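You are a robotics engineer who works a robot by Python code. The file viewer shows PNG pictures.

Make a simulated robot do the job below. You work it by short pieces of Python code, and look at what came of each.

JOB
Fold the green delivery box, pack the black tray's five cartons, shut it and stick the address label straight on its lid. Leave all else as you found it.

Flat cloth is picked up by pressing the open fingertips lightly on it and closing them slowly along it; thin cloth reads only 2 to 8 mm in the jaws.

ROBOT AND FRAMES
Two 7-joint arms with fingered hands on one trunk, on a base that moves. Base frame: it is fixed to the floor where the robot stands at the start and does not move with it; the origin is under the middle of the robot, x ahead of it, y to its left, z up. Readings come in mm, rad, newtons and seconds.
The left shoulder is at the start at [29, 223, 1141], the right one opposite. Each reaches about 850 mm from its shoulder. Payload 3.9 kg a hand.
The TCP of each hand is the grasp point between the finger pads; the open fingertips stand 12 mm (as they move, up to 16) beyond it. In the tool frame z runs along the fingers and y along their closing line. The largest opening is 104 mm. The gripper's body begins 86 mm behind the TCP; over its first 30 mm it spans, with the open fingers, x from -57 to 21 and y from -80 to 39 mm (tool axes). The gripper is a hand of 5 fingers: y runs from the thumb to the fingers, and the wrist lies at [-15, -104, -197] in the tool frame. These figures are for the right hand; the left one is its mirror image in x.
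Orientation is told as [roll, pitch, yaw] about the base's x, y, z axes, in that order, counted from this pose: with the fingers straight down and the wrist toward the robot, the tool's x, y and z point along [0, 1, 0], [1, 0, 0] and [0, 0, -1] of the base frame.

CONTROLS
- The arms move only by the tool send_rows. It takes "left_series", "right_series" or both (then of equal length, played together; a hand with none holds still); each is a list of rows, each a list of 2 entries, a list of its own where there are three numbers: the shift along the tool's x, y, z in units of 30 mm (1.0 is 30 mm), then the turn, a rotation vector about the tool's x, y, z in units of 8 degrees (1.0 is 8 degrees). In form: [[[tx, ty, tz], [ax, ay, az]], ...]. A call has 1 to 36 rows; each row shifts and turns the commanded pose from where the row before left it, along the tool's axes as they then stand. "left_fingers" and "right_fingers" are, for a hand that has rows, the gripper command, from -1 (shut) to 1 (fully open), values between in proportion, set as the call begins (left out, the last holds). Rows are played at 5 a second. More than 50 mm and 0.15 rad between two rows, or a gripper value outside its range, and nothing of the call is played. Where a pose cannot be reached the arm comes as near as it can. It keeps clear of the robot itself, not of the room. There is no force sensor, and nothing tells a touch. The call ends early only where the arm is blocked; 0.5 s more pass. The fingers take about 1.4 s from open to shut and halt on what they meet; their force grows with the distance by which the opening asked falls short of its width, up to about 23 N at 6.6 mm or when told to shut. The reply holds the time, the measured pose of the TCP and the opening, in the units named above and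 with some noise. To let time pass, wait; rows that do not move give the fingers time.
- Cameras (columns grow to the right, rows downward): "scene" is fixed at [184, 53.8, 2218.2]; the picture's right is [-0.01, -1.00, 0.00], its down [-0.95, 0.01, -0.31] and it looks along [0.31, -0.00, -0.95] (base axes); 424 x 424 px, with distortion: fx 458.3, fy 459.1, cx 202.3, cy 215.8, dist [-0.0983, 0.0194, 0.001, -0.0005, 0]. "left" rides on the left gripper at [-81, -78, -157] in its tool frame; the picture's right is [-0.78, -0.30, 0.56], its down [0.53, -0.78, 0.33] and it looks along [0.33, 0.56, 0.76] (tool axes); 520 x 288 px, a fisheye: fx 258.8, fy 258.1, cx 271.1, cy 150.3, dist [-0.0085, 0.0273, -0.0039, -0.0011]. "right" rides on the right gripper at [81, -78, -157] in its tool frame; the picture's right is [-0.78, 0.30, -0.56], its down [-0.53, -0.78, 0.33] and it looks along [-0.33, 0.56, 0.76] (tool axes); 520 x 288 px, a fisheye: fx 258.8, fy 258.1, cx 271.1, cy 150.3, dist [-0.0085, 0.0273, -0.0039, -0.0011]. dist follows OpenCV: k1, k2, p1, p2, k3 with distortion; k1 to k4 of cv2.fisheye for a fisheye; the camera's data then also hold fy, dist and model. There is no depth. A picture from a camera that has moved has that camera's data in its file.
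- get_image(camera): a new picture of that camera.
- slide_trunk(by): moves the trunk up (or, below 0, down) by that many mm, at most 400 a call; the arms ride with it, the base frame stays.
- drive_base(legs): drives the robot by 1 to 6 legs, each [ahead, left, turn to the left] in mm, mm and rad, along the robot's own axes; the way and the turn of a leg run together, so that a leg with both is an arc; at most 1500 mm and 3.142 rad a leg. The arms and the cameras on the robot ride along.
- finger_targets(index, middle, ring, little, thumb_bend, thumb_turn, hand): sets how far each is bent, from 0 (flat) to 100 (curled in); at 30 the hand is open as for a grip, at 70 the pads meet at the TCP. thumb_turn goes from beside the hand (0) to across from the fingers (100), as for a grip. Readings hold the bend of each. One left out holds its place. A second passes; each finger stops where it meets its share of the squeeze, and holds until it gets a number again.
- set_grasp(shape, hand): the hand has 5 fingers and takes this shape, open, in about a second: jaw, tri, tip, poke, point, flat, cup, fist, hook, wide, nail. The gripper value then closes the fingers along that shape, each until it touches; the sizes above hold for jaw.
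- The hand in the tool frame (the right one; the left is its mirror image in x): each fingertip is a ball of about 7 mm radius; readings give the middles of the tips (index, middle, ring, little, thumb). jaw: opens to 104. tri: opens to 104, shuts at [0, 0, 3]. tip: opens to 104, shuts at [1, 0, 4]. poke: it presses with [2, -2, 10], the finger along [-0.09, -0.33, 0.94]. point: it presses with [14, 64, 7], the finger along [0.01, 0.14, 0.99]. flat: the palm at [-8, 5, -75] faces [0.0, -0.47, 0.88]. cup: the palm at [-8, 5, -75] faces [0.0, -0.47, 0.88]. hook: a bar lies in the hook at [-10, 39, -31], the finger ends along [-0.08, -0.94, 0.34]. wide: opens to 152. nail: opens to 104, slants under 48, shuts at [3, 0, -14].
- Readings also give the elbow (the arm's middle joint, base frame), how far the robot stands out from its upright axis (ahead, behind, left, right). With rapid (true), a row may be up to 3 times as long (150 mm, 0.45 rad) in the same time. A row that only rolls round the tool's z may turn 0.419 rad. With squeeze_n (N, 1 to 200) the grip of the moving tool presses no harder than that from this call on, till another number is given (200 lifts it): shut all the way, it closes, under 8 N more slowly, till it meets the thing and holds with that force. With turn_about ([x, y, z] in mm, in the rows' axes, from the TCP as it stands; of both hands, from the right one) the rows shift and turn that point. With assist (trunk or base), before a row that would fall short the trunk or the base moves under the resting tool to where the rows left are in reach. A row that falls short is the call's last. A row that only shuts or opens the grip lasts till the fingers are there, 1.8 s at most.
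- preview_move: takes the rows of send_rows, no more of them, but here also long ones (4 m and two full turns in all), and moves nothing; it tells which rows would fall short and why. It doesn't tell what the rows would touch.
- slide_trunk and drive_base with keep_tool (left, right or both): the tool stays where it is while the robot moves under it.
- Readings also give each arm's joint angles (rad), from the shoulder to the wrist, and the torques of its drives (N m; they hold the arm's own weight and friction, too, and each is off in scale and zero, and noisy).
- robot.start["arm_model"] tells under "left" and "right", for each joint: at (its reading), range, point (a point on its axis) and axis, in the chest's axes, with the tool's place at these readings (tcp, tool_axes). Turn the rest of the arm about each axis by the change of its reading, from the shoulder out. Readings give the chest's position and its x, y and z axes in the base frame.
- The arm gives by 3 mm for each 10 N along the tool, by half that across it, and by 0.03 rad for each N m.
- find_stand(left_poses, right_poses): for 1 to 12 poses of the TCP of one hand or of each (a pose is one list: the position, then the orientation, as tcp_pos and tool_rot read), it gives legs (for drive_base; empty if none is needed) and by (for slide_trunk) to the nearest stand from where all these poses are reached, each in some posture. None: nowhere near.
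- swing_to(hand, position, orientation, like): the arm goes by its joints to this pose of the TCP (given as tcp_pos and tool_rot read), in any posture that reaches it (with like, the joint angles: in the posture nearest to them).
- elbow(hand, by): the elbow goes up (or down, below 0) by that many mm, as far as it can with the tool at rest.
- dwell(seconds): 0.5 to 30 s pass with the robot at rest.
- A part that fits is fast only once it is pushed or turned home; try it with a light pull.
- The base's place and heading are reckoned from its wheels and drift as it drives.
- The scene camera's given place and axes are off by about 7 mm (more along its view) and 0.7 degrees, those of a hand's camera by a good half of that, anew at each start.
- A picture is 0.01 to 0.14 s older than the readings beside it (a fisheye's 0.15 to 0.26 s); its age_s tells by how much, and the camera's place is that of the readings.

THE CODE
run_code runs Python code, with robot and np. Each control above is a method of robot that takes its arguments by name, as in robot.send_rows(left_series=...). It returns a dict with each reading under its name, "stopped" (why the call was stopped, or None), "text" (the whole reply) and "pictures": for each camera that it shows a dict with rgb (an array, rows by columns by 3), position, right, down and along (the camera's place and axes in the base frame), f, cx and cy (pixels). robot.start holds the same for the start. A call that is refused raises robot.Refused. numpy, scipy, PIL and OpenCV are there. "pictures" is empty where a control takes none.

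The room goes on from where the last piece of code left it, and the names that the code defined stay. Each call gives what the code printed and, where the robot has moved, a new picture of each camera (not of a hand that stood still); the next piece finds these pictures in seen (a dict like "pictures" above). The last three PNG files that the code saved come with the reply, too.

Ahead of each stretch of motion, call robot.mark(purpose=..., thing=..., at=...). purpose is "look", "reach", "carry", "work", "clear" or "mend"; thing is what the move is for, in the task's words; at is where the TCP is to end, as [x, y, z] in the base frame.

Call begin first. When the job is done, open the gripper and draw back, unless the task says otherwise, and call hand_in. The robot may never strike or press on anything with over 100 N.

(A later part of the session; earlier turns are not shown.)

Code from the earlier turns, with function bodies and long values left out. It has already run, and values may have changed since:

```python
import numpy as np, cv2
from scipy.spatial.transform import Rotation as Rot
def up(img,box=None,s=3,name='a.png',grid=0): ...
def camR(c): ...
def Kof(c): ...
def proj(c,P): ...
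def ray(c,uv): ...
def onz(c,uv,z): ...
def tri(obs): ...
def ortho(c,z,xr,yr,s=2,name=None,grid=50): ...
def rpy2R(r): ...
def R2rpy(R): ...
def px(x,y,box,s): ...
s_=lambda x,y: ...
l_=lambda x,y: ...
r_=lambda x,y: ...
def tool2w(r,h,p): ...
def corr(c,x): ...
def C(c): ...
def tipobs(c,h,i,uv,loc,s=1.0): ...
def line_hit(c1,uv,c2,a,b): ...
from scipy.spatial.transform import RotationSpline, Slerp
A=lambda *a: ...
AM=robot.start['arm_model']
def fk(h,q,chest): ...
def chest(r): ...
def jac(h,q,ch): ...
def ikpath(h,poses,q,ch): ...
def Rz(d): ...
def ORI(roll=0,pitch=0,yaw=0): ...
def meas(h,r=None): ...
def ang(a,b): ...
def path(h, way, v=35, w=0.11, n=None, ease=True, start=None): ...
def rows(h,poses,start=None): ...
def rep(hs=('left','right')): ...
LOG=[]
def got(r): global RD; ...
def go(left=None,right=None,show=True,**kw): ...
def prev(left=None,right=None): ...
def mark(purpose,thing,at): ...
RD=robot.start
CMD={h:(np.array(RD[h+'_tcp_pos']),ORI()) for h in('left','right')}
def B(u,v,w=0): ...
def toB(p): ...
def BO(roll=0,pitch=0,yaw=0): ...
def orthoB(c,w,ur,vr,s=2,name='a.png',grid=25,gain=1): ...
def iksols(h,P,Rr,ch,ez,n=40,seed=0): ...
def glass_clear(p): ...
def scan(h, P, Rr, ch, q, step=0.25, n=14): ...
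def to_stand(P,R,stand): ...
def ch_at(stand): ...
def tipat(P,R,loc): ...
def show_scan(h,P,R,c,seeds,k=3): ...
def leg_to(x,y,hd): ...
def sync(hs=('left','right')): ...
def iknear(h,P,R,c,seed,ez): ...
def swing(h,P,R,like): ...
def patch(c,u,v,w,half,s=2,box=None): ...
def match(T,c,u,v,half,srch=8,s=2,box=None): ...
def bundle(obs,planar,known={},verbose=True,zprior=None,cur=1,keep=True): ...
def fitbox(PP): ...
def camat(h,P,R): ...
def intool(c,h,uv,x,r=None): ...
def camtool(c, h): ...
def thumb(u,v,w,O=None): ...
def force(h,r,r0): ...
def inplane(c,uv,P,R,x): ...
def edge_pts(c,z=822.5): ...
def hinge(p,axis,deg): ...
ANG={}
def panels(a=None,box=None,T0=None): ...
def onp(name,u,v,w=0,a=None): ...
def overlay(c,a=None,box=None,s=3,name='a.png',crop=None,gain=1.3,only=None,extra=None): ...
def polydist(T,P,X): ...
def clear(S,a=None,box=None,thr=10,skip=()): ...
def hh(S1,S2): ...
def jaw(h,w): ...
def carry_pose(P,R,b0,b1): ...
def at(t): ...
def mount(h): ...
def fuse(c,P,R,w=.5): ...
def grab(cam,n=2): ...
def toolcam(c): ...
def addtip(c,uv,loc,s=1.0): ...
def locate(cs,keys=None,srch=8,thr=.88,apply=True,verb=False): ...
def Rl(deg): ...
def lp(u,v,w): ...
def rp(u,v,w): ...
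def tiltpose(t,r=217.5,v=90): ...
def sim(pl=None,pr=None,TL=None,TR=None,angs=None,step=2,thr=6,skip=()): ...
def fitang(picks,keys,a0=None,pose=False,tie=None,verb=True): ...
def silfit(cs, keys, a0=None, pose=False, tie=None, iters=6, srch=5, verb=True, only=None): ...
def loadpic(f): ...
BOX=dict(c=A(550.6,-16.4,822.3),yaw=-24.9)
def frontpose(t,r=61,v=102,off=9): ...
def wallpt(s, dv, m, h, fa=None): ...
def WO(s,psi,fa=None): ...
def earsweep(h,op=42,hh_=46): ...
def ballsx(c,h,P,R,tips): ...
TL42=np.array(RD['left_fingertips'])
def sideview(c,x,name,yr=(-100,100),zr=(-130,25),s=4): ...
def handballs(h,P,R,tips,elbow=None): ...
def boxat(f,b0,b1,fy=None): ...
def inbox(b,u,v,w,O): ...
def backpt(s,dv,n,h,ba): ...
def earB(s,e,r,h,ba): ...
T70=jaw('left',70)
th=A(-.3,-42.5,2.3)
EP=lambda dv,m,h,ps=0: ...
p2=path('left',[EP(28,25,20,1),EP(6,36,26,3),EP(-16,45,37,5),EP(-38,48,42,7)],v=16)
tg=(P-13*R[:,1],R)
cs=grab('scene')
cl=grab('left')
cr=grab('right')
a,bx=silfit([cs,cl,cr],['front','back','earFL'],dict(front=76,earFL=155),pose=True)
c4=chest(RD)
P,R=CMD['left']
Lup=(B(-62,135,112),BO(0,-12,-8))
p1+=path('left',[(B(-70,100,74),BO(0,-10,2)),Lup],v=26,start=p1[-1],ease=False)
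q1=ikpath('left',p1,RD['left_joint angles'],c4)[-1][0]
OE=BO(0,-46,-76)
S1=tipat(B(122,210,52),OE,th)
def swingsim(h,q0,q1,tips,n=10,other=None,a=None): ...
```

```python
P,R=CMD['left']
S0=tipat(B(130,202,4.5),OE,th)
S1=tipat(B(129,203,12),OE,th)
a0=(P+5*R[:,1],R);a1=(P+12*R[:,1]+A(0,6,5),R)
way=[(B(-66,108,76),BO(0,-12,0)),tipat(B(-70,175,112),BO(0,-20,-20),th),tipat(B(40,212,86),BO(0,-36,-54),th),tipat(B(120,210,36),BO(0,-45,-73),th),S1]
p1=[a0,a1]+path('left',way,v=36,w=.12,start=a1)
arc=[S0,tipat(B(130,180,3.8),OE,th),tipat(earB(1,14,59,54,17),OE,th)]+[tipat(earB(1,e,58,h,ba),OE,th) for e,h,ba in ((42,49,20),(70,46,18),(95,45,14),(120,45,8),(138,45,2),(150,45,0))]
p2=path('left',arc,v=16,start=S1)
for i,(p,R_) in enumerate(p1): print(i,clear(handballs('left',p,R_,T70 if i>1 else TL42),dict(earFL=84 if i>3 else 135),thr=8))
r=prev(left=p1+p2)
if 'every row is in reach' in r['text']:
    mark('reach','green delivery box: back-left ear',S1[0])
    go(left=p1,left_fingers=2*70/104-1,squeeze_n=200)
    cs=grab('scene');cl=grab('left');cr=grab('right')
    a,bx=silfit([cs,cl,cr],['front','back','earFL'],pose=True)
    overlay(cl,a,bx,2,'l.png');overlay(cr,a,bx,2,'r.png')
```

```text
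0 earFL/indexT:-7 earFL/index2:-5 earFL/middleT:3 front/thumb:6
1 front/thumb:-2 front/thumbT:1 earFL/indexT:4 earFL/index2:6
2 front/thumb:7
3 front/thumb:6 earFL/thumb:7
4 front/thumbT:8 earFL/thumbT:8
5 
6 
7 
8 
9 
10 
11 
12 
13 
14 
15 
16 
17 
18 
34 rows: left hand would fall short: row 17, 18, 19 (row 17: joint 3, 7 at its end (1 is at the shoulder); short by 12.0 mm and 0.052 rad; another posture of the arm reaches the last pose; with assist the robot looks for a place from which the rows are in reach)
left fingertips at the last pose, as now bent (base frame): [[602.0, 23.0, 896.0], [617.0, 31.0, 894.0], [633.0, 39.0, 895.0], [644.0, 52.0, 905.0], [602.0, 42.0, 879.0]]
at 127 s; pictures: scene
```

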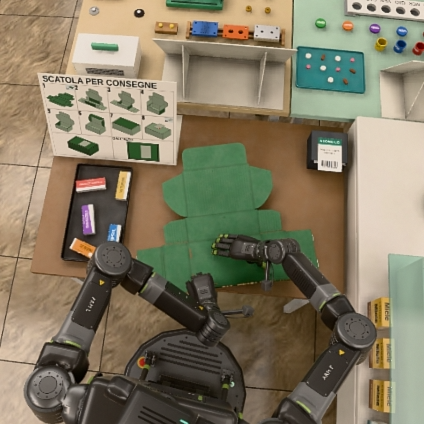

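```python
def flip(q):
    q=np.array(q,float);q[4]+=np.pi if q[4]<0 else -np.pi;q[5]*=-1;q[6]+=np.pi if q[6]<0 else -np.pi;return q
def branches(h,P,R,c=None,zs=(1060,1120,1180,1240)):
    c=c or chest(RD);rg=np.array(AM[h]['range']);out=[]
    for ez in zs:
        best={}
        for sd in ([1.1,.7,-1.8,1.5,.3,.8,.7],[1.1,.7,-1.8,1.5,-.5,-.9,2.],[1.1,.7,-1.8,1.5,2,-.8,-1.],[1.1,.7,-1.8,1.5,-1.5,.9,2.],[1.1,.7,-1.8,1.5,1.5,.9,-1.],[1.1,.7,-1.8,1.5,-2,-.9,-2.]):
            q,e=iknear(h,P,R,c,np.array(sd),ez);el=fk(h,q,c)[2][3]
            if e<1 and abs(el[2]-ez)<25 and q[1]<1.57: best[int(np.sign(q[5]))]=(q,el)
        for k in sorted(best): print('    ',ez,best[k][0].round(2),best[k][1].round(),round(glass_clear(best[k][1])) if h=='right' else '')
        out.append(best)
    return out
for nm,(P_,R_) in dict(ear=S0,earend=arc[-1],prelift=tipat(B(-55,265,-20),BO(0,-45,-45),th),pre2=tipat(B(-50,170,130),BO(0,-35,-70),th),pl0=(B(-10,280,62),BO(0,-28,-90)),pl1=(B(-10,100,68),BO(0,-40,-90)),pinch=(B(-10,113,45),BO(0,0,-90))).items():
    print(nm);branches('left',P_,R_)
```

```text
ear
     1060 [ 0.5   0.69 -0.89  1.21  2.76 -0.63 -2.02] [ 301.  522. 1041.] 
     1060 [ 0.6   0.74 -1.09  1.21 -0.12  0.61  0.96] [ 317.  530. 1060.] 
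     1120 [ 0.96  0.78 -1.74  1.21 -2.5  -0.69 -2.64] [ 366.  527. 1120.] 
     1120 [ 0.96  0.78 -1.74  1.21  0.64  0.69  0.5 ] [ 366.  527. 1120.] 
     1180 [ 1.31  0.62 -2.46  1.21 -1.85 -0.97 -2.9 ] [ 417.  477. 1180.] 
     1180 [ 1.32  0.62 -2.46  1.21  1.3   0.97  0.24] [ 417.  476. 1180.] 
earend
     1060 [ 0.88  0.54 -1.44  1.21 -2.76 -0.37 -2.5 ] [ 376.  458. 1081.] 
     1060 [ 0.78  0.52 -1.25  1.21 -0.02  0.36  0.92] [ 360.  457. 1060.] 
     1120 [ 1.07  0.54 -1.78  1.21 -2.23 -0.48 -2.83] [ 402.  450. 1120.] 
     1120 [ 1.07  0.54 -1.78  1.21  0.91  0.48  0.31] [ 402.  450. 1120.] 
     1180 [ 1.34  0.41 -2.32  1.21  1.47  0.75  0.12] [ 434.  408. 1180.] 
prelift
     1060 [-0.    0.95 -1.1   1.93 -1.55 -0.7   2.19] [ 190.  612. 1060.] 
     1060 [-0.    0.95 -1.1   1.93  1.59  0.7  -0.95] [ 190.  612. 1060.] 
     1120 [ 0.93  0.87 -2.31  1.93 -1.23 -1.3   2.32] [ 344.  557. 1120.] 
     1120 [ 0.93  0.87 -2.31  1.93  1.91  1.3  -0.82] [ 344.  557. 1120.] 
pre2
     1060 [ 0.3   0.89 -0.84  2.26  0.43 -0.46  0.39] [ 253.  584. 1060.] 
     1060 [ 0.3   0.89 -0.84  2.26 -2.71  0.46 -2.75] [ 253.  584. 1060.] 
     1120 [ 0.68  1.01 -1.29  2.26 -0.05 -0.41  1.03] [ 304.  595. 1120.] 
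     1180 [ 1.13  1.02 -1.81  2.26 -0.49 -0.48  1.62] [ 348.  585. 1180.] 
     1180 [ 1.13  1.02 -1.81  2.26  2.65  0.48 -1.52] [ 348.  585. 1180.] 
     1240 [ 1.52  0.9  -2.27  2.26 -0.74 -0.63  2.03] [ 387.  554. 1240.] 
     1240 [ 1.52  0.9  -2.27  2.26  2.4   0.63 -1.11] [ 387.  554. 1240.] 
pl0
     1060 [-0.06  0.92 -0.31  1.84  1.93 -0.83 -1.33] [ 189.  612. 1060.] 
     1060 [-0.06  0.92 -0.31  1.84 -1.21  0.83  1.81] [ 189.  612. 1060.] 
     1120 [ 0.18  1.14 -0.73  1.84  2.27 -0.6  -1.54] [ 231.  638. 1120.] 
     1120 [ 0.18  1.14 -0.73  1.84 -0.87  0.6   1.61] [ 231.  638. 1120.] 
     1180 [ 0.71  1.25 -1.4   1.85  2.76 -0.46 -1.91] [ 273.  640. 1173.] 
     1180 [ 0.8   1.25 -1.52  1.84 -0.29  0.45  1.16] [ 279.  639. 1180.] 
     1240 [ 1.51  1.14 -2.41  1.85 -2.62 -0.48 -2.66] [ 335.  612. 1240.] 
     1240 [ 1.51  1.14 -2.41  1.84  0.52  0.48  0.48] [ 335.  612. 1240.] 
pl1
     1060 [ 0.57  0.77 -1.16  1.69  2.43 -0.34 -1.66] [ 309.  539. 1060.] 
     1060 [ 0.57  0.77 -1.16  1.69 -0.71  0.34  1.48] [ 309.  539. 1060.] 
     1120 [ 0.94  0.81 -1.67  1.69 -2.76 -0.29 -2.56] [ 361.  535. 1120.] 
     1120 [ 0.93  0.81 -1.67  1.69  0.38  0.29  0.58] [ 361.  535. 1120.] 
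     1180 [ 1.28  0.72 -2.16  1.69  1.12  0.5   0.03] [ 405.  503. 1180.] 
     1240 [ 1.46  0.59 -2.47  1.69  1.39  0.7  -0.08] [ 430.  464. 1219.] 
pinch
     1060 [ 0.73  0.59 -1.11  1.77  1.05 -1.   -0.26] [ 350.  479. 1060.] 
     1060 [ 0.73  0.59 -1.11  1.77 -2.09  1.    2.88] [ 350.  479. 1060.] 
     1120 [ 1.01  0.65 -1.48  1.77  1.15 -0.77 -0.11] [ 389.  486. 1120.] 
     1180 [ 1.28  0.63 -1.84  1.77  1.21 -0.55  0.03] [ 418.  474. 1180.] 
     1240 [ 1.53  0.53 -2.18  1.77  1.21 -0.32  0.24] [ 438.  443. 1240.] 
     1240 [ 1.53  0.53 -2.18  1.77 -1.93  0.32 -2.9 ] [ 438.  443. 1240.]
at 127 s; pictures: none, as the robot has not moved
```

```python
def rz(O,d): return O@Rz(d)
def mkear(OE):
    S0=tipat(B(130,202,4.5),OE,th);S1=tipat(B(129,203,12),OE,th)
    arc=[S0,tipat(B(130,180,3.8),OE,th),tipat(earB(1,14,59,54,17),OE,th)]+[tipat(earB(1,e,58,h,ba),OE,th) for e,h,ba in ((42,49,20),(70,46,18),(95,45,14),(120,45,8),(138,45,2),(150,45,0))]
    sl=Slerp([0,1],Rot.from_matrix([BO(0,-12,0),OE]));S=lambda f:sl(f).as_matrix()
    way=[(B(-64,110,78),S(0)),tipat(B(-66,178,114),S(.27),th),tipat(B(40,212,86),S(.72),th),tipat(B(120,210,36),S(.97),th),S1]
    return [a0,a1]+path('left',way,v=36,w=.12,start=a1),path('left',arc,v=16,start=S1),arc
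a0=(P+6*R[:,1],R);a1=(P+9*R[:,1]+A(0,8,6),R)
for ps,rl in ((-70,0),(-70,-20),(-70,20),(-62,-12),(-62,12)):
    OE=rz(BO(0,-45,ps),rl);p1,p2,arc=mkear(OE)
    o=ikpath('left',p1+p2,RD['left_joint angles'],c4)
    print(ps,rl,'maxerr',round(max(x[1] for x in o),1),o[len(p1)][0].round(2),o[-1][0].round(2),'little',toB(arc[1][0]+OE@T70[3]).round(),clear(handballs('left',*arc[1],T70),thr=15))
```

```text
-70 0 maxerr 22.7 [ 1.29  0.71 -2.33  1.43 -1.57 -0.8   2.97] [ 1.21  0.51 -2.04  1.32 -1.57 -0.55  2.97] little [186. 151.  77.] earBL/thumb:-8 earBL/thumbT:1
-70 -20 maxerr 15.2 [ 0.88  0.84 -1.66  1.47 -1.57 -0.47  2.97] [ 0.95  0.57 -1.61  1.36 -1.3  -0.38  2.72] little [206. 174.  63.] earBL/thumb:-8 earBL/thumbT:1
-70 20 maxerr 19.6 [ 1.38  0.61 -2.54  1.35 -1.78 -0.93  2.97] [ 1.44  0.35 -2.48  1.29 -1.57 -0.79  2.97] little [159. 134.  84.] earBL/thumb:-8 earBL/thumbT:1
-62 -12 maxerr 0.7 [ 1.01  0.81 -1.9   1.44 -1.53 -0.63  2.97] [ 1.07  0.55 -1.84  1.41 -1.1  -0.58  2.57] little [201. 174.  69.] earBL/thumb:-8 earBL/thumbT:1
-62 12 maxerr 4.2 [ 1.36  0.63 -2.5   1.39 -1.57 -0.91  2.97] [ 1.36  0.41 -2.33  1.34 -1.35 -0.73  2.83] little [176. 146.  82.] earBL/thumb:-8 earBL/thumbT:1
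at 127 s; pictures: none, as the robot has not moved
```

```python
OE=rz(BO(0,-46,-57),-14);p1,p2,arc=mkear(OE)
o=ikpath('left',p1+p2,RD['left_joint angles'],c4);print(round(max(x[1] for x in o),1),o[len(p1)][0].round(2))
for i,(p,R_) in enumerate(p1[:7]): print(i,clear(handballs('left',p,R_,T70 if i>1 else TL42),dict(earFL=84 if i>3 else 135),thr=8))
r=prev(left=p1+p2)
if 'every row is in reach' in r['text']:
    mark('reach','green delivery box: back-left ear',p1[-1][0])
    go(left=p1,left_fingers=2*70/104-1,squeeze_n=200)
    cs=grab('scene');cl=grab('left');cr=grab('right')
    a,bx=silfit([cs,cl,cr],['front','back','earFL'],pose=True)
    overlay(cl,a,bx,2,'l.png');overlay(cr,a,bx,2,'r.png')
```

```text
0.0 [ 1.32  0.63 -2.46  1.48 -1.1  -1.01  2.97]
0 earFL/indexT:-7 earFL/index2:-4 earFL/middleT:4 front/thumb:5
1 front/thumb:1 earFL/indexT:3 front/thumbT:4 earFL/index2:6
2 front/thumb:7
3 front/thumb:4 front/thumbT:5 earFL/thumb:5 earFL/thumbT:6
4 
5 
6 
30 rows: every row is in reach
left fingertips at the last pose, as now bent (base frame): [[624.0, 37.0, 896.0], [634.0, 51.0, 891.0], [644.0, 64.0, 889.0], [648.0, 82.0, 896.0], [612.0, 51.0, 878.0]]
t 130.7 stopped None
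left tcp [612.8 182.7 864.2] rpy [-14.4 -44.4 -31. ] err [ 0.6  0.3 -1.3] [-0.3 -0.  -0.3] w 68.2 elbow [376.8, 530.4, 1144.2]
   q [1.084, 0.803, -2.021, 1.51, -1.29, -0.766, 2.847] tau [14.22, 3.21, 4.87, 1.73, -0.3, -1.11, -0.03] bend [43.0, 43.0, 43.0, 43.0, 45.0, 99.0]
   tips [[-5.7, 42.3, 4.5], [10.4, 41.4, 3.2], [28.6, 42.1, 0.7], [42.8, 43.7, -13.0], [0.2, -42.9, 3.0]]
{'front': (78.4, 0.2), 'back': (14.6, 0.1), 'earFL': (96.4, 2.8)} [482.8 -20.  822.3] 6.44 n [363, 78, 144] med 0.57
at 131 s; pictures: scene, left, l.png, r.png
```

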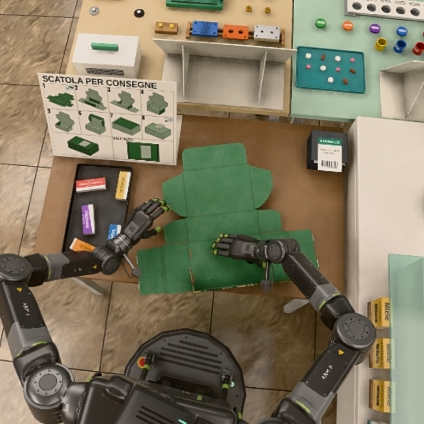

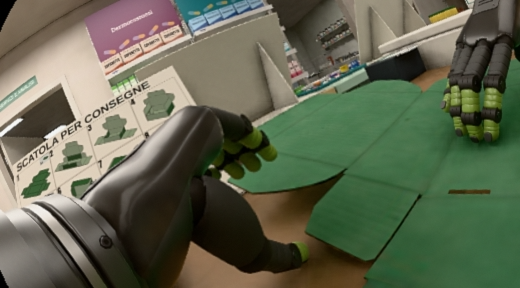

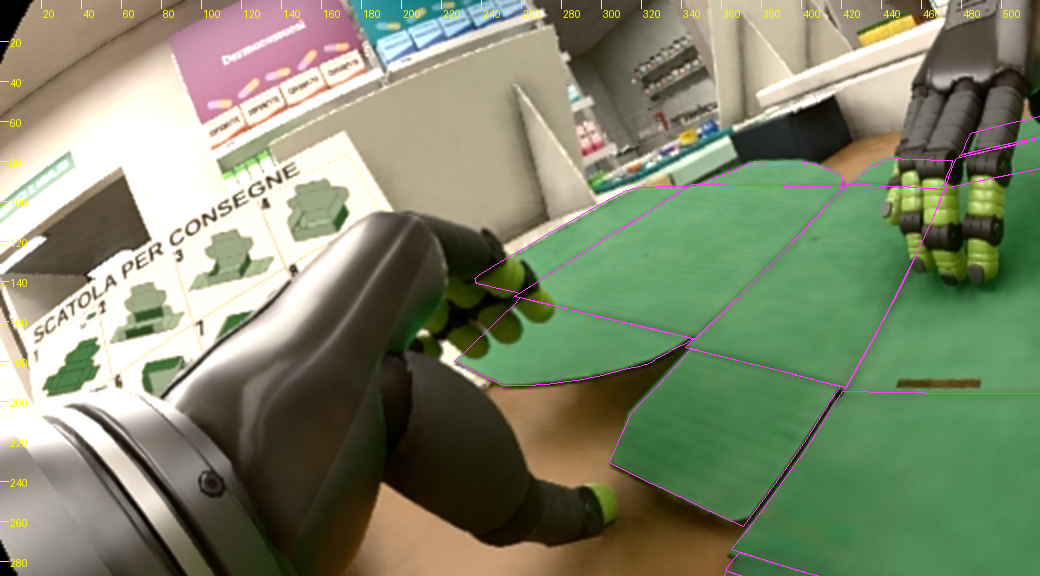

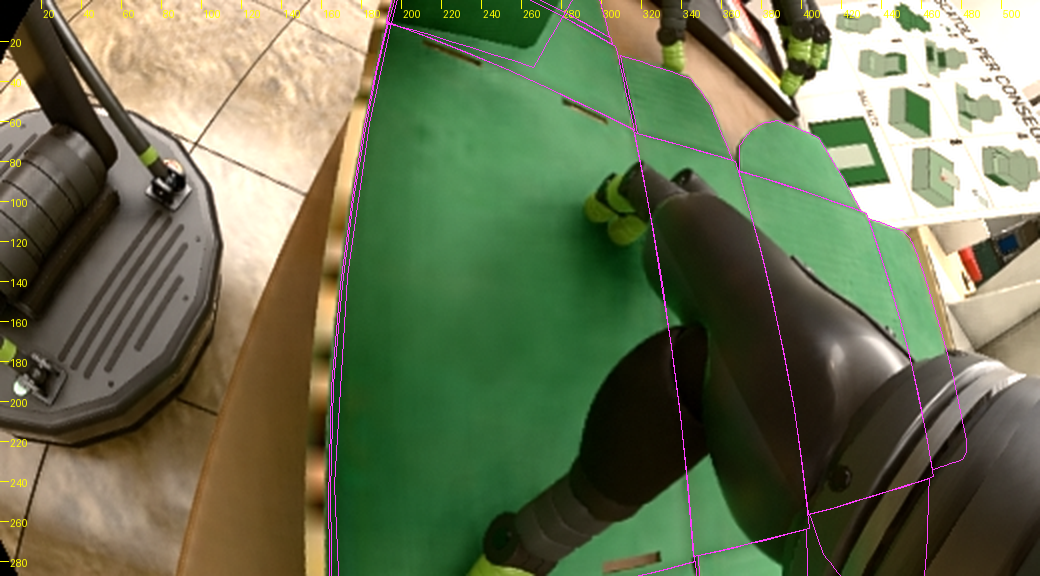

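```python
BOX.update(c=A(481.8,-19.7,822.3),yaw=6.38)
a,_=fitang([(cr,A(267,24.5),'earFL',-79,187)],['earFL'],dict(earFL=84));ANG['earFL']=float(a['earFL'])
print(toB(tool2w(RD,'left',RD['left_fingertips'][4])).round(1))
th=A(.2,-42.9,3.0);_,_,arc=mkear(OE)
pa=path('left',arc[:4],v=14,ease=False)
mark('work','green delivery box: back-left ear',pa[-1][0])
go(left=pa)
print(toB(tool2w(RD,'left',RD['left_fingertips'][4])).round(1))
cs=grab('scene');cl=grab('left');cr=grab('right')
a,bx=silfit([cs,cl,cr],['back','earBL'],dict(back=20,earBL=42),pose=True)
overlay(cl,a,bx,2,'l.png');overlay(cr,a,bx,2,'r.png')
```

```text
{'earFL': 86.7} [] res [-1.4  0.2]
[129.6 203.5   9.8]
t 133.2 stopped None
left tcp [599.9 139.6 901.4] rpy [-14.4 -44.4 -31. ] err [ 0.7 -0.7  0.2] [-0.3 -0.  -0.3] w 69.8 elbow [386.1, 525.0, 1155.3]
   q [1.14, 0.785, -1.99, 1.66, -1.073, -0.757, 2.609] tau [13.97, 1.13, 5.84, 1.85, -0.72, -0.86, 0.16] bend [43.0, 43.0, 43.0, 43.0, 43.0, 99.0]
   tips [[-5.7, 42.3, 4.5], [10.4, 41.4, 3.2], [28.6, 42.1, 0.7], [42.8, 43.7, -13.0], [-1.0, -43.5, 3.7]]
[111.1 161.1  46.3]
{'back': (18.9, 0.1), 'earBL': (45.9, 0.5)} [483.  -19.8 822.3] 6.48 n [363, 55, 160] med 0.61
at 133 s; pictures: scene, left, l.png, r.png
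```

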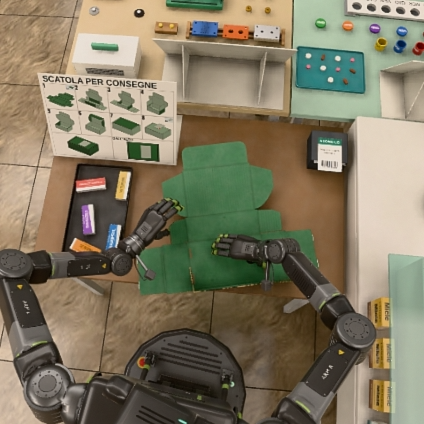

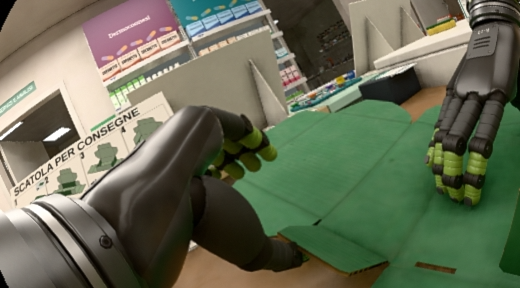

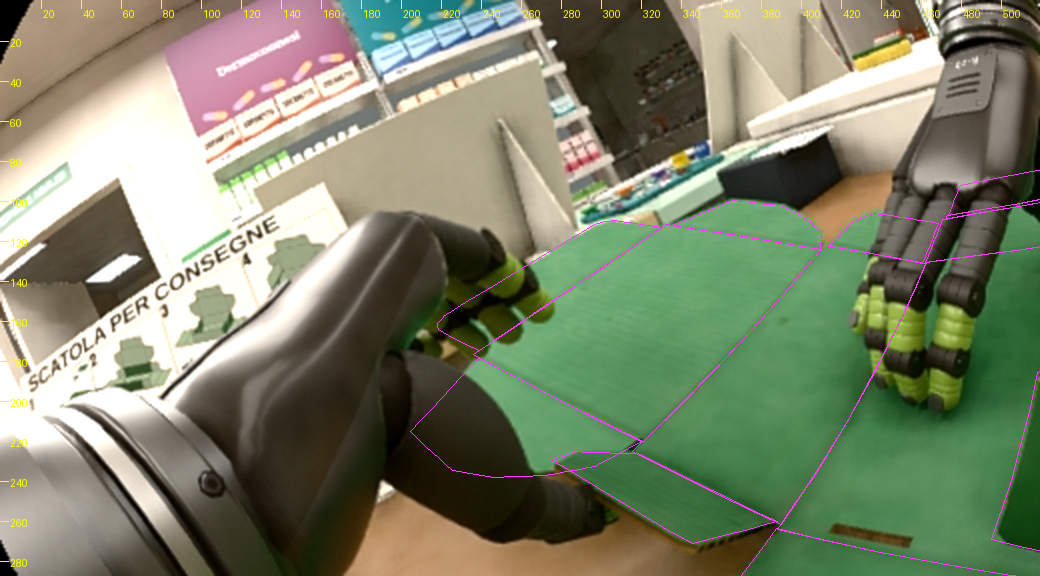

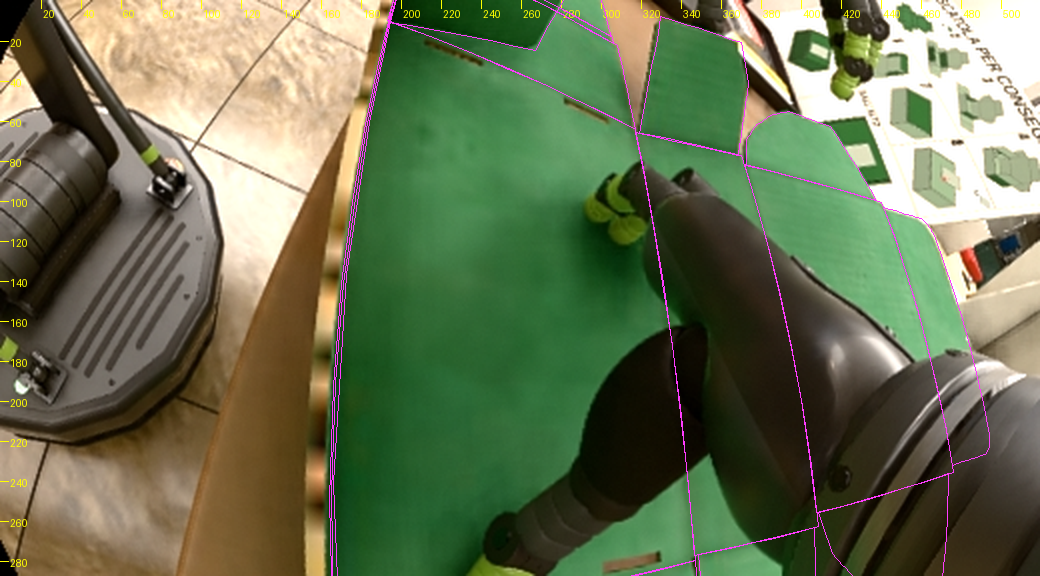

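```python
arc2=[tipat(earB(1,e,r,h,ba),OE,th) for e,r,h,ba in ((70,58,46,17),(95,58,45,14),(120,58,45,7),(138,58,45,2),(152,57,45,0),(165,56,45,0))]
pb=path('left',arc2,v=16)
sim(pb,None,step=3,thr=2,skip=('base','outR'))
mark('work','green delivery box: back-left ear',pb[-1][0]);R0_=RD
go(left=pb)
print(toB(tool2w(RD,'left',RD['left_fingertips'][4])).round(1),toB(pb[-1][0]+OE@th).round(1))
cs=grab('scene');cl=grab('left');cr=grab('right')
a,bx=silfit([cs,cl,cr],['back','lid'],dict(back=1,earBL=163),pose=True)
overlay(cl,a,bx,2,'l.png');overlay(cr,a,bx,2,'r.png')
```

```text
0 thumbT-middle1:127 gl 114 ik 0 0 | L  | R 
3 thumbT-middle1:98 gl 114 ik 0 0 | L  | R 
6 thumbT-littleT:69 gl 114 ik 0 0 | L  | R 
9 thumbT-littleT:52 gl 114 ik 0 0 | L back/thumbT:2 | R 
t 135.8 stopped None
left tcp [619.   41.3 876. ] rpy [-14.3 -44.3 -31. ] err [-1.5 -0.3  0.2] [-0.1  0.1 -0.2] w 69.3 elbow [410.1, 433.1, 1119.7]
   q [1.096, 0.482, -1.944, 1.395, -0.948, -0.752, 2.553] tau [15.77, -0.34, 5.19, 1.57, -0.47, -0.58, 0.02] bend [43.0, 43.0, 43.0, 43.0, 43.0, 99.0]
   tips [[-5.7, 42.3, 4.5], [10.4, 41.4, 3.2], [28.6, 42.1, 0.7], [42.8, 43.7, -13.0], [-0.4, -41.3, 2.6]]
[120.4  61.5  23.1] [121.5  62.5  21.4]
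{'back': (6.3, 0.4), 'lid': (-1.5, 0.6)} [483.  -18.8 822.3] 6.29 n [340, 68, 136] med 0.57
at 136 s; pictures: scene, left, l.png, r.png
```

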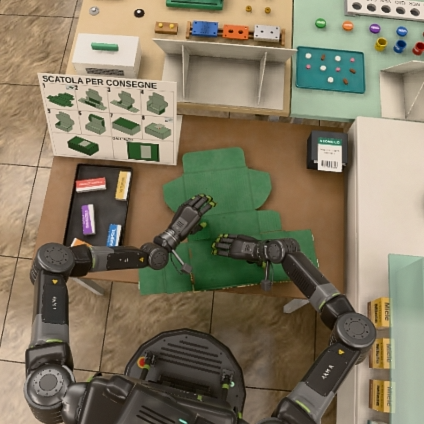

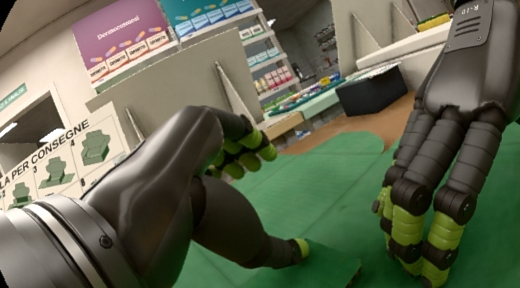

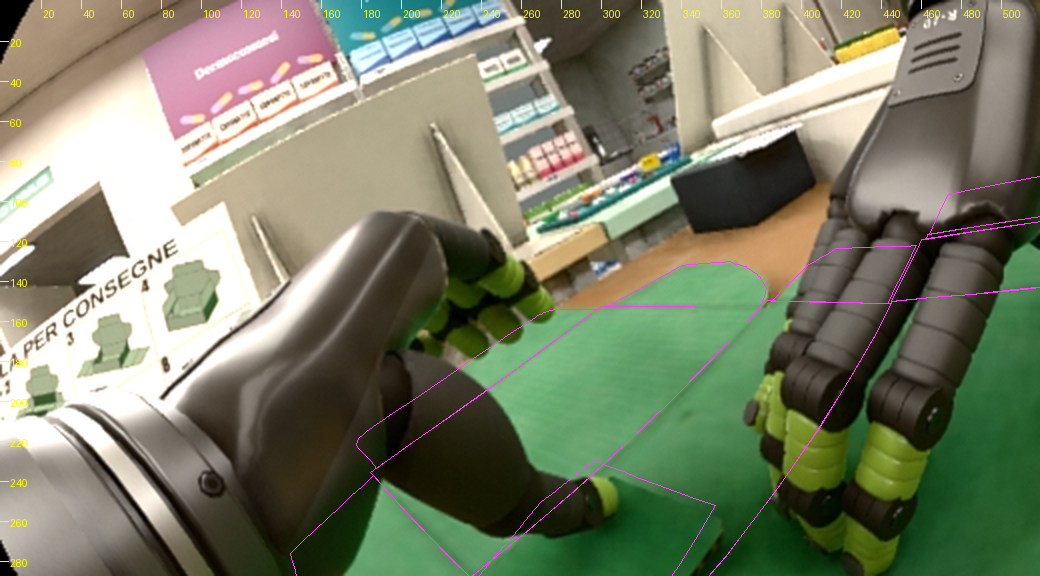

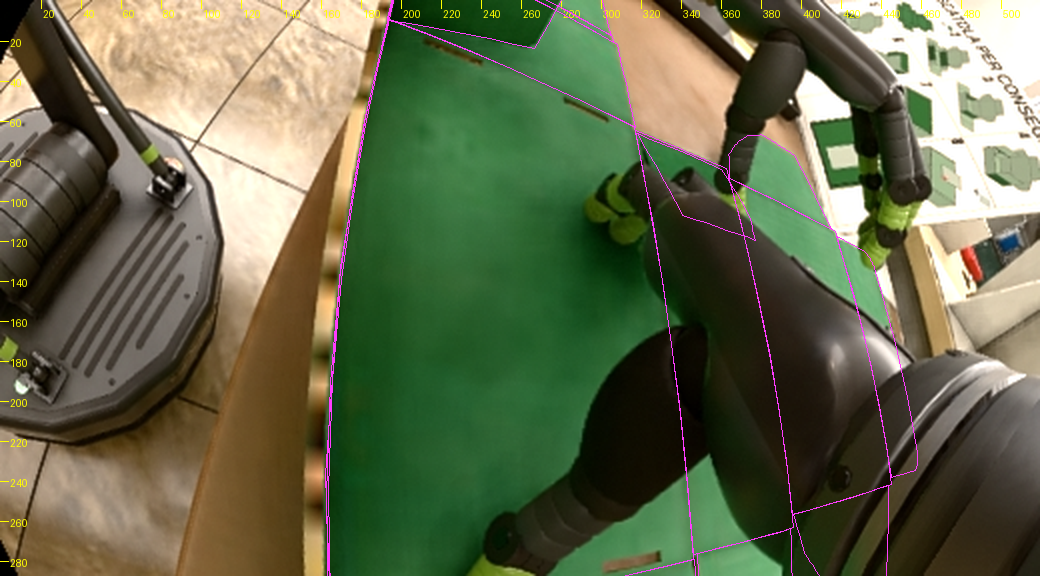

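```python
BOX.update(c=A(482.5,-19.3,822.3),yaw=6.35);ANG.update(back=14.6,earBL=87,earFL=86)
c4=chest(RD);SHR=fk('right',RD['right_joint angles'],c4)[2][1];print('shoulder',SHR.round())
thR=A(0,-42.9,3.0);WR=A(-15,-104,-197)
for ps,rl,pt in ((57,14,-46),(45,14,-46),(45,30,-40),(35,14,-50),(57,35,-40)):
    O=rz(BO(0,pt,ps),rl);P_,_=tipat(B(130,-200,6),O,thR);w=P_+O@WR
    print(ps,rl,pt,'wrist',w.round(),round(np.linalg.norm(w-SHR)),'shaft',(Rz(-BOX['yaw'])@O[:,2]).round(2),'gl',round(glass_clear(w)))
def OA(lean): return Rz(BOX['yaw'])@Rot.from_euler('y',-lean,degrees=True).as_matrix()@ORI(0,0,90)
print((Rz(-BOX['yaw'])@OA(20)).round(2))
for ba,lean in ((14.6,0),(14.6,15),(50,15),(92,25),(92,35)):
    P_=backpt(-1,0,55,42,ba);w=P_+OA(lean)@WR;print(ba,lean,toB(P_).round(),w.round(),round(np.linalg.norm(w-SHR)));branches('right',P_,OA(lean),zs=(1120,1180))
print('hold');branches('left',B(0,192,8),BO(0,0,-90))
print('plough start');branches('left',B(-94,310,-50),BO(0,-30,-90),zs=(1020,1060,1120));
```

```text
shoulder [  14.  -67. 1264.]
57 14 -46 wrist [ 549. -371.  922.] 704 shaft [ 0.39  0.6  -0.69] gl 122
45 14 -46 wrist [ 516. -350.  922.] 670 shaft [ 0.51  0.51 -0.69] gl 103
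45 30 -40 wrist [ 511. -329.  943.] 647 shaft [ 0.45  0.45 -0.77] gl 113
35 14 -50 wrist [ 488. -331.  909.] 649 shaft [ 0.63  0.44 -0.64] gl 97
57 35 -40 wrist [ 536. -349.  944.] 674 shaft [ 0.35  0.54 -0.77] gl 120
[[-0.94  0.    0.34]
 [ 0.    1.    0.  ]
 [-0.34  0.   -0.94]]
14.6 0 [ 103. -114.   63.] [ 624. -223. 1082.] 655
14.6 15 [ 103. -114.   63.] [ 573. -229. 1079.] 610
     1120 [ 1.06  0.27 -0.85  0.64  1.53 -1.38 -1.89] [ 273. -208. 1120.] 188
     1120 [ 1.06  0.27 -0.85  0.64 -1.61  1.38  1.25] [ 273. -208. 1120.] 188
     1180 [ 1.31  0.34 -1.73  0.64  2.36 -1.13 -2.  ] [ 287. -229. 1180.] 184
     1180 [ 1.31  0.34 -1.73  0.64 -0.78  1.13  1.14] [ 287. -229. 1180.] 184
50 15 [  61. -114.   67.] [ 531. -234. 1083.] 573
     1120 [ 1.03  0.5  -1.08  1.    1.74 -1.26 -1.74] [ 232. -266. 1120.] 126
     1120 [ 1.03  0.5  -1.09  1.   -1.4   1.26  1.4 ] [ 232. -266. 1120.] 126
     1180 [ 1.28  0.54 -1.64  1.    2.21 -1.04 -1.85] [ 248. -281. 1180.] 135
     1180 [ 1.28  0.54 -1.64  1.   -0.94  1.04  1.29] [ 248. -282. 1180.] 135
92 25 [  20. -114.   39.] [ 457. -242. 1046.] 524
     1120 [ 0.95  0.73 -1.25  1.31  1.87 -0.93 -1.83] [ 173. -316. 1120.] 71
     1120 [ 0.95  0.73 -1.25  1.31 -1.27  0.93  1.31] [ 173. -316. 1120.] 71
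     1180 [ 1.25  0.74 -1.76  1.31  2.27 -0.72 -1.98] [ 198. -326. 1180.] 98
     1180 [ 1.25  0.74 -1.76  1.31 -0.87  0.72  1.16] [ 198. -326. 1180.] 98
92 35 [  20. -114.   39.] [ 427. -245. 1032.] 506
     1120 [ 0.91  0.8  -1.28  1.41  1.94 -0.73 -1.98] [ 149. -330. 1120.] 55
     1120 [ 0.91  0.8  -1.28  1.41 -1.2   0.73  1.16] [ 149. -330. 1120.] 55
     1180 [ 1.23  0.81 -1.8   1.41  2.4  -0.53 -2.21] [ 179. -338. 1180.] 90
     1180 [ 1.23  0.81 -1.8   1.41 -0.75  0.53  0.93] [ 179. -338. 1180.] 90
hold
     1060 [ 0.58  0.76 -1.02  1.79  1.15 -0.91 -0.47] [ 314.  538. 1060.] 
     1060 [ 0.58  0.76 -1.02  1.79 -1.99  0.91  2.68] [ 314.  538. 1060.] 
     1120 [ 0.91  0.84 -1.47  1.79  1.25 -0.67 -0.33] [ 357.  545. 1120.] 
     1120 [ 0.91  0.84 -1.47  1.79 -1.89  0.67  2.81] [ 357.  545. 1120.] 
     1180 [ 1.25  0.81 -1.92  1.79  1.31 -0.43 -0.2 ] [ 394.  529. 1180.] 
     1180 [ 1.19  0.82 -1.84  1.79 -1.82  0.47  2.9 ] [ 388.  534. 1169.] 
     1240 [ 1.54  0.67 -2.35  1.79  1.26 -0.16  0.07] [ 425.  489. 1240.] 
     1240 [ 1.58  0.64 -2.42  1.79 -2.01  0.11 -2.9 ] [ 429.  479. 1250.] 
plough start
     1020 [-0.37  0.7  -0.19  1.69  1.95 -0.9  -1.76] [ 101.  585. 1020.] 
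     1020 [-0.37  0.7  -0.19  1.69 -1.19  0.9   1.39] [ 101.  585. 1020.] 
     1060 [-0.25  0.93 -0.51  1.69  2.3  -0.68 -1.95] [ 150.  622. 1060.] 
     1060 [-0.25  0.93 -0.51  1.69 -0.84  0.68  1.19] [ 150.  622. 1060.] 
     1120 [ 0.65  1.15 -1.78  1.69 -2.76 -0.54 -2.87] [ 277.  627. 1139.] 
     1120 [ 0.33  1.15 -1.36  1.69  0.02  0.51  0.55] [ 243.  635. 1120.]
at 136 s; pictures: none, as the robot has not moved
```

```python
for l in [robot.start]+LOG[:8]:
    X,Y,H=l['robot x, y, heading'];cp,cR=chest(l);print(l['time'],l['trunk travel left (down, up)'],(Rz(-np.degrees(H))@(cp-A(X,Y,0))).round(),np.degrees(Rot.from_matrix(Rz(-np.degrees(H))@cR).as_euler('xyz')).round(1))
c5=(c4[0]+Rz(-13.8)@A(0,0,-115),c4[1])
SH5=fk('right',RD['right_joint angles'],c5)[2][1]
for ps,rl,pt in ((57,14,-46),(50,25,-46),(50,35,-46),(45,25,-48)):
    O=rz(BO(0,pt,ps),rl);P_,_=tipat(B(130,-200,6),O,thR);w=P_+O@WR
    print(ps,rl,pt,'wrist',w.round(),round(np.linalg.norm(w-SH5)),'shaft',(Rz(-BOX['yaw'])@O[:,2]).round(2),'little',toB(P_+O@jaw('right',70)[3]).round(),'ring',toB(P_+O@jaw('right',70)[2]).round())
for ba,lean in ((14.6,10),(92,25)):
    print(ba,lean);branches('right',backpt(-1,0,55,42,ba),OA(lean),c5,zs=(1000,1060,1120,1180,1240))
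```

```text
0.0 [-258.0, 133.0] [-1.000e+01  1.000e+00  1.142e+03] [0.1 3.8 0.2]
2.0 [-378.0, 13.0] [ -29.   -2. 1264.] [0.1 0.1 0.2]
4.1 [-379.0, 13.0] [ -30.   -5. 1264.] [ 0.   0.1 -0.1]
9.8 [-379.0, 13.0] [ -30.   -3. 1264.] [ 0.1  0.1 -0.1]
14.7 [-379.0, 13.0] [ -29.   -5. 1264.] [ 0.1  0.2 -0.1]
15.6 [-379.0, 13.0] [ -29.   -5. 1264.] [ 0.1  0.2 -0.1]
17.9 [-379.0, 13.0] [ -28.   -4. 1264.] [ 0.   0.2 -0.1]
20.0 [-379.0, 13.0] [ -27.   -4. 1265.] [ 0.   0.2 -0.1]
21.6 [-379.0, 13.0] [ -29.   -2. 1265.] [ 0.   0.1 -0.1]
57 14 -46 wrist [ 549. -371.  922.] 656 shaft [ 0.39  0.6  -0.69] little [ 201. -204.   71.] ring [ 198. -183.   63.]
50 25 -46 wrist [ 520. -352.  923.] 623 shaft [ 0.46  0.55 -0.69] little [ 204. -228.   62.] ring [ 205. -206.   56.]
50 35 -46 wrist [ 513. -345.  925.] 613 shaft [ 0.46  0.55 -0.69] little [ 205. -241.   52.] ring [ 208. -219.   47.]
45 25 -48 wrist [ 506. -344.  916.] 610 shaft [ 0.53  0.53 -0.67] little [ 200. -235.   63.] ring [ 203. -214.   57.]
14.6 10
     1000 [ 1.1   0.03  0.01  0.75  0.7  -1.88 -1.8 ] [ 304. -148. 1018.] 250
     1000 [ 1.1   0.03  0.01  0.75 -2.44  1.88  1.34] [ 304. -148. 1018.] 250
     1060 [ 1.25  0.32 -0.93  0.74  1.62 -1.56 -1.66] [ 288. -225. 1060.] 172
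     1060 [ 1.25  0.32 -0.93  0.74 -1.52  1.56  1.48] [ 288. -225. 1060.] 171
     1120 [ 1.48  0.38 -1.63  0.74  2.26 -1.33 -1.75] [ 290. -243. 1120.] 155
     1120 [ 1.48  0.38 -1.64  0.74 -0.89  1.33  1.39] [ 290. -243. 1120.] 155
     1180 [ 1.66  0.33 -2.16  0.75  2.76 -1.22 -1.91] [ 298. -231. 1165.] 178
     1180 [ 1.71  0.28 -2.37  0.74 -0.16  1.2   1.15] [ 303. -219. 1180.] 195
92 25
     1000 [ 0.9   0.72 -0.84  1.51  1.64 -1.26 -1.56] [ 167. -316. 1000.] 68
     1000 [ 0.9   0.72 -0.84  1.51 -1.5   1.26  1.58] [ 167. -316. 1000.] 68
     1060 [ 1.16  0.83 -1.27  1.51  1.89 -1.03 -1.61] [ 171. -341. 1060.] 44
     1060 [ 1.16  0.83 -1.27  1.51 -1.25  1.03  1.53] [ 171. -341. 1060.] 44
     1120 [ 1.46  0.84 -1.72  1.51  2.19 -0.84 -1.73] [ 183. -347. 1120.] 42
     1120 [ 1.46  0.84 -1.72  1.51 -0.96  0.84  1.41] [ 183. -347. 1120.] 42
     1180 [ 1.74  0.76 -2.17  1.51  2.59 -0.68 -1.97] [ 201. -335. 1180.] 93
     1180 [ 1.74  0.76 -2.17  1.51 -0.55  0.68  1.17] [ 201. -335. 1180.] 93
     1240 [ 1.9   0.65 -2.47  1.51 -0.16  0.62  0.89] [ 220. -312. 1221.] 141
at 136 s; pictures: none, as the robot has not moved
```

```python
X0,Y0,H0=RD['robot x, y, heading'];cp0,cR0=chest(RD);rel=Rz(-np.degrees(H0))@(cp0-A(X0,Y0,0))
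def chest_at(x,y,hd,dz=0): return (A(x,y,dz)+Rz(hd)@rel,Rz(hd-np.degrees(H0))@cR0)
def nat(h,P,R,c,dz=0):
    sh=fk(h,np.zeros(7)+.5,c)[2][1];w=P+R@(WR*(A(-1,1,1) if h=='left' else 1));d=np.linalg.norm(w-sh);res={}
    for sd in ([1.1,.7,-1.6,1.5,.3,.8,.7],[1.1,.7,-1.6,1.5,-.5,-.9,2.],[1.1,.7,-1.6,1.5,2,-.8,-1.]):
        q,e=iknear(h,P,R,c,np.array(sd),(sh[2]+w[2])/2+dz)
        if e<1 and q[1]<1.57:
            if q[5]>0: q=flip(q)
            return f'd{d:.0f} q{q.round(1).tolist()} el{fk(h,q,c)[2][3].round().tolist()}'+(f' gl{glass_clear(fk(h,q,c)[2][3]):.0f}' if h=='right' else '')
    return f'd{d:.0f} none'
P2=dict(c=A(500,135,822.3),yaw=-22.)
ORE=rz(BO(0,-46,52),28)
K=[('right','ear',tipat(B(130,-202,6),ORE,thR)),('right','a0',(backpt(-1,0,55,42,14.6),OA(5))),('right','a1',(backpt(-1,0,55,42,92),OA(25))),
('left','hold',(B(0,192,8),BO(0,0,-90))),('left','pl0',(B(-94,310,-50),BO(0,-30,-90))),('left','pl1',(B(-10,100,68),BO(0,-33,-90))),('left','pinch',(B(-10,113,45),BO(0,0,-90))),
('left','hold2',inbox(P2,-10,113,45,ORI(0,0,-90))),('right','fe0',inbox(P2,-140,-172,20,ORI(0,-8,0))),('right','fe1',inbox(P2,-75,-80,50,ORI(0,-8,-7))),
('right','pl0',inbox(P2,-94,-310,-50,ORI(0,-30,90))),('right','pl1',inbox(P2,-10,-100,68,ORI(0,-33,90))),('right','pinch',inbox(P2,-10,-113,45,ORI(0,0,90)))]
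for st in ((118,240,10),(105,215,8),(140,200,-3)):
    print(st);c=chest_at(*st)
    for h,n,(P_,R_) in K: print('  ',h,n,nat(h,P_,R_,c))
```

```text
(118, 240, 10)
   right ear d621 q[0.5, 1.0, -0.9, 0.5, -3.1, -1.2, -1.8] el[314.0, -217.0, 1094.0] gl183
   right a0 d537 q[0.8, 1.2, -1.0, 1.2, 2.1, -1.2, -1.8] el[319.0, -254.0, 1173.0] gl161
   right a1 d449 q[-0.5, 1.2, 0.2, 1.7, 2.0, -0.9, -2.0] el[178.0, -288.0, 1155.0] gl110
   left hold d480 q[1.2, 0.2, -1.9, 1.5, 1.3, -0.6, -0.2] el[378.0, 547.0, 1135.0]
   left pl0 d454 q[0.8, 0.7, -1.9, 1.7, 3.0, -0.3, -2.3] el[243.0, 682.0, 1077.0]
   left pl1 d489 q[1.2, 0.1, -2.0, 1.5, -2.9, -0.1, -2.3] el[380.0, 536.0, 1131.0]
   left pinch d499 q[1.3, -0.1, -1.9, 1.4, 1.3, -0.6, -0.1] el[401.0, 477.0, 1164.0]
   left hold2 d550 q[1.3, 0.2, -1.8, 1.2, 2.1, -1.0, -1.4] el[390.0, 544.0, 1164.0]
   right fe0 d245 none
   right fe1 d267 none
   right pl0 d496 q[-0.8, 0.6, 0.4, 1.5, 2.2, -1.3, -2.1] el[19.0, -206.0, 1077.0] gl162
   right pl1 d385 q[-0.5, 1.1, -0.1, 2.0, 2.5, -0.6, -1.8] el[160.0, -279.0, 1131.0] gl108
   right pinch d338 q[-0.0, 1.3, -0.6, 2.1, 1.3, -0.7, -0.4] el[235.0, -284.0, 1164.0] gl123
(105, 215, 8)
   right ear d618 q[0.6, 0.9, -1.0, 0.5, -3.1, -1.1, -1.8] el[302.0, -238.0, 1094.0] gl160
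   right a0 d543 q[0.9, 1.1, -1.2, 1.2, 2.1, -1.2, -1.7] el[321.0, -267.0, 1173.0] gl150
   right a1 d448 q[-0.2, 1.2, -0.2, 1.7, 2.0, -0.8, -1.9] el[183.0, -313.0, 1155.0] gl89
   left hold d476 q[1.2, 0.3, -1.9, 1.6, 1.4, -0.6, -0.3] el[372.0, 540.0, 1145.0]
   left pl0 d458 q[0.7, 0.8, -1.7, 1.6, 2.8, -0.4, -2.2] el[220.0, 670.0, 1077.0]
   left pl1 d484 q[1.2, 0.2, -1.9, 1.5, -3.1, -0.2, -2.1] el[368.0, 533.0, 1131.0]
   left pinch d491 q[1.3, 0.0, -1.9, 1.5, 1.4, -0.6, -0.1] el[394.0, 475.0, 1164.0]
   left hold2 d550 q[1.3, 0.2, -1.7, 1.2, 2.1, -1.0, -1.4] el[381.0, 534.0, 1164.0]
   right fe0 d253 none
   right fe1 d289 q[1.4, 0.4, -2.3, 2.3, 0.6, -1.9, 2.9] el[459.0, -64.0, 1189.0] gl360
   right pl0 d483 q[-0.8, 0.7, 0.3, 1.5, 2.2, -1.2, -2.1] el[8.0, -239.0, 1077.0] gl129
   right pl1 d388 q[-0.2, 1.2, -0.4, 1.9, 2.5, -0.5, -1.8] el[176.0, -304.0, 1131.0] gl86
   right pinch d348 q[0.5, 1.2, -1.1, 2.1, 1.2, -0.6, -0.3] el[253.0, -299.0, 1164.0] gl112
(140, 200, -3)
   right ear d613 q[0.7, 0.8, -1.2, 0.6, -3.1, -1.0, -1.8] el[292.0, -258.0, 1094.0] gl139
   right a0 d542 q[1.1, 0.9, -1.4, 1.2, 2.1, -1.2, -1.7] el[323.0, -279.0, 1173.0] gl140
   right a1 d444 q[0.5, 1.2, -0.9, 1.7, 1.9, -0.8, -1.9] el[188.0, -330.0, 1155.0] gl77
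   left hold d411 q[1.2, 0.5, -1.9, 1.9, 1.0, -0.6, 0.1] el[437.0, 555.0, 1145.0]
   left pl0 d419 q[0.3, 1.0, -1.4, 1.8, 2.7, -0.3, -2.3] el[239.0, 680.0, 1077.0]
   left pl1 d422 q[1.1, 0.5, -1.9, 1.8, -1.2, -0.1, 2.2] el[435.0, 546.0, 1131.0]
   left pinch d426 q[1.3, 0.3, -1.9, 1.8, 1.0, -0.6, 0.3] el[468.0, 484.0, 1164.0]
   left hold2 d477 q[1.2, 0.6, -1.7, 1.6, 1.9, -0.9, -1.2] el[433.0, 577.0, 1164.0]
   right fe0 d260 none
   right fe1 d302 q[1.4, 0.1, -2.3, 2.3, 0.6, -1.9, 2.8] el[452.0, -71.0, 1186.0] gl352
   right pl0 d474 q[-0.7, 0.8, 0.1, 1.6, 2.2, -1.1, -2.1] el[4.0, -259.0, 1077.0] gl108
   right pl1 d387 q[0.4, 1.2, -1.1, 2.0, 2.6, -0.4, -1.8] el[189.0, -320.0, 1131.0] gl72
   right pinch d352 q[0.9, 1.1, -1.5, 2.1, 1.2, -0.7, -0.2] el[262.0, -308.0, 1157.0] gl101
at 136 s; pictures: none, as the robot has not moved
```

```python
lg=leg_to(128,236,10);print(lg)
mark('reach','green delivery box: back-right ear',S0[0]*0+tipat(B(130,-202,6),ORE,thR)[0])
before=(meas('left'),meas('right'))
r=got(robot.drive_base(legs=[lg],keep_tool='both'));print(r['text'].split('\n')[0:2],r['robot x, y, heading'],r['stopped'])
rep();print([(meas(h)[0]-b[0]).round(1) for h,b in zip(('left','right'),before)])
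SESS=2
cs=grab('scene',6);cl=grab('left');cr=grab('right')
for c in (cs,cl,cr): silfit([c],['back'],dict(back=6,earBL=168),pose=True,srch=6,iters=8)
a,bx=silfit([cl,cr],['back'],dict(back=6,earBL=168),pose=True,srch=6,iters=8)
overlay(cl,a,bx,2,'l.png');overlay(cr,a,bx,2,'r.png')
```

```text
[66.46466817800143, 86.35991458688267, 0.41553292519943297]
['time: 139.9', 'left_tcp_pos: [618.8, 42.0, 874.9]'] [122.4, 234.7, 0.177] None
t 139.9 stopped None
left tcp [618.8  42.  874.9] rpy [-14.  -44.  -30.7] err [-1.7  0.4 -0.9] [0.2 0.2 0.3] w 68.8 elbow [374.1, 443.7, 1088.6]
   q [1.023, -0.126, -1.97, 1.086, -0.927, -0.609, 2.457] tau [14.86, -4.53, 4.98, 2.47, -0.39, -0.58, -0.02] bend [43.0, 43.0, 43.0, 43.0, 44.0, 99.0]
   tips [[-5.7, 42.3, 4.5], [10.4, 41.4, 3.2], [28.6, 42.1, 0.7], [42.8, 43.7, -13.0], [0.2, -43.5, 3.4]]
right tcp [489.7 -55.2 813.9] rpy [-0.5 -1.2 72.8] err [1.8 2.4 8.6] [ 0.3 -0.6  0.3] w 151.8 elbow [289.3, -285.8, 1216.9]
   q [0.848, 1.396, -1.628, 1.778, 2.145, -0.431, -1.351] tau [1.74, 8.66, 0.67, -1.13, -0.56, -0.07, 0.05] bend [14.0, 15.0, 13.0, 0.0, 0.0, 100.0]
   tips [[6.3, 82.8, -15.2], [-11.5, 84.0, -13.7], [-28.0, 83.0, -17.7], [-45.5, 77.0, -37.1], [-0.7, -83.5, -15.0]]
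[array([-0.2,  0.7, -1.1]), array([ 0.5,  0.8, -0.4])]
{'back': (2.0, 0.4)} [483.1 -19.7 822.3] 6.43 n [354] med 0.54
{'back': (10.3, 0.1)} [460.6 -16.4 822.3] 11.42 n [64] med 0.42
{'back': (2.6, 0.1)} [484.5 -16.6 822.3] 6.72 n [132] med 0.36
{'back': (2.7, 0.1)} [484.5 -16.6 822.3] 6.45 n [68, 133] med 0.39
at 140 s; pictures: scene, l.png, r.png
```

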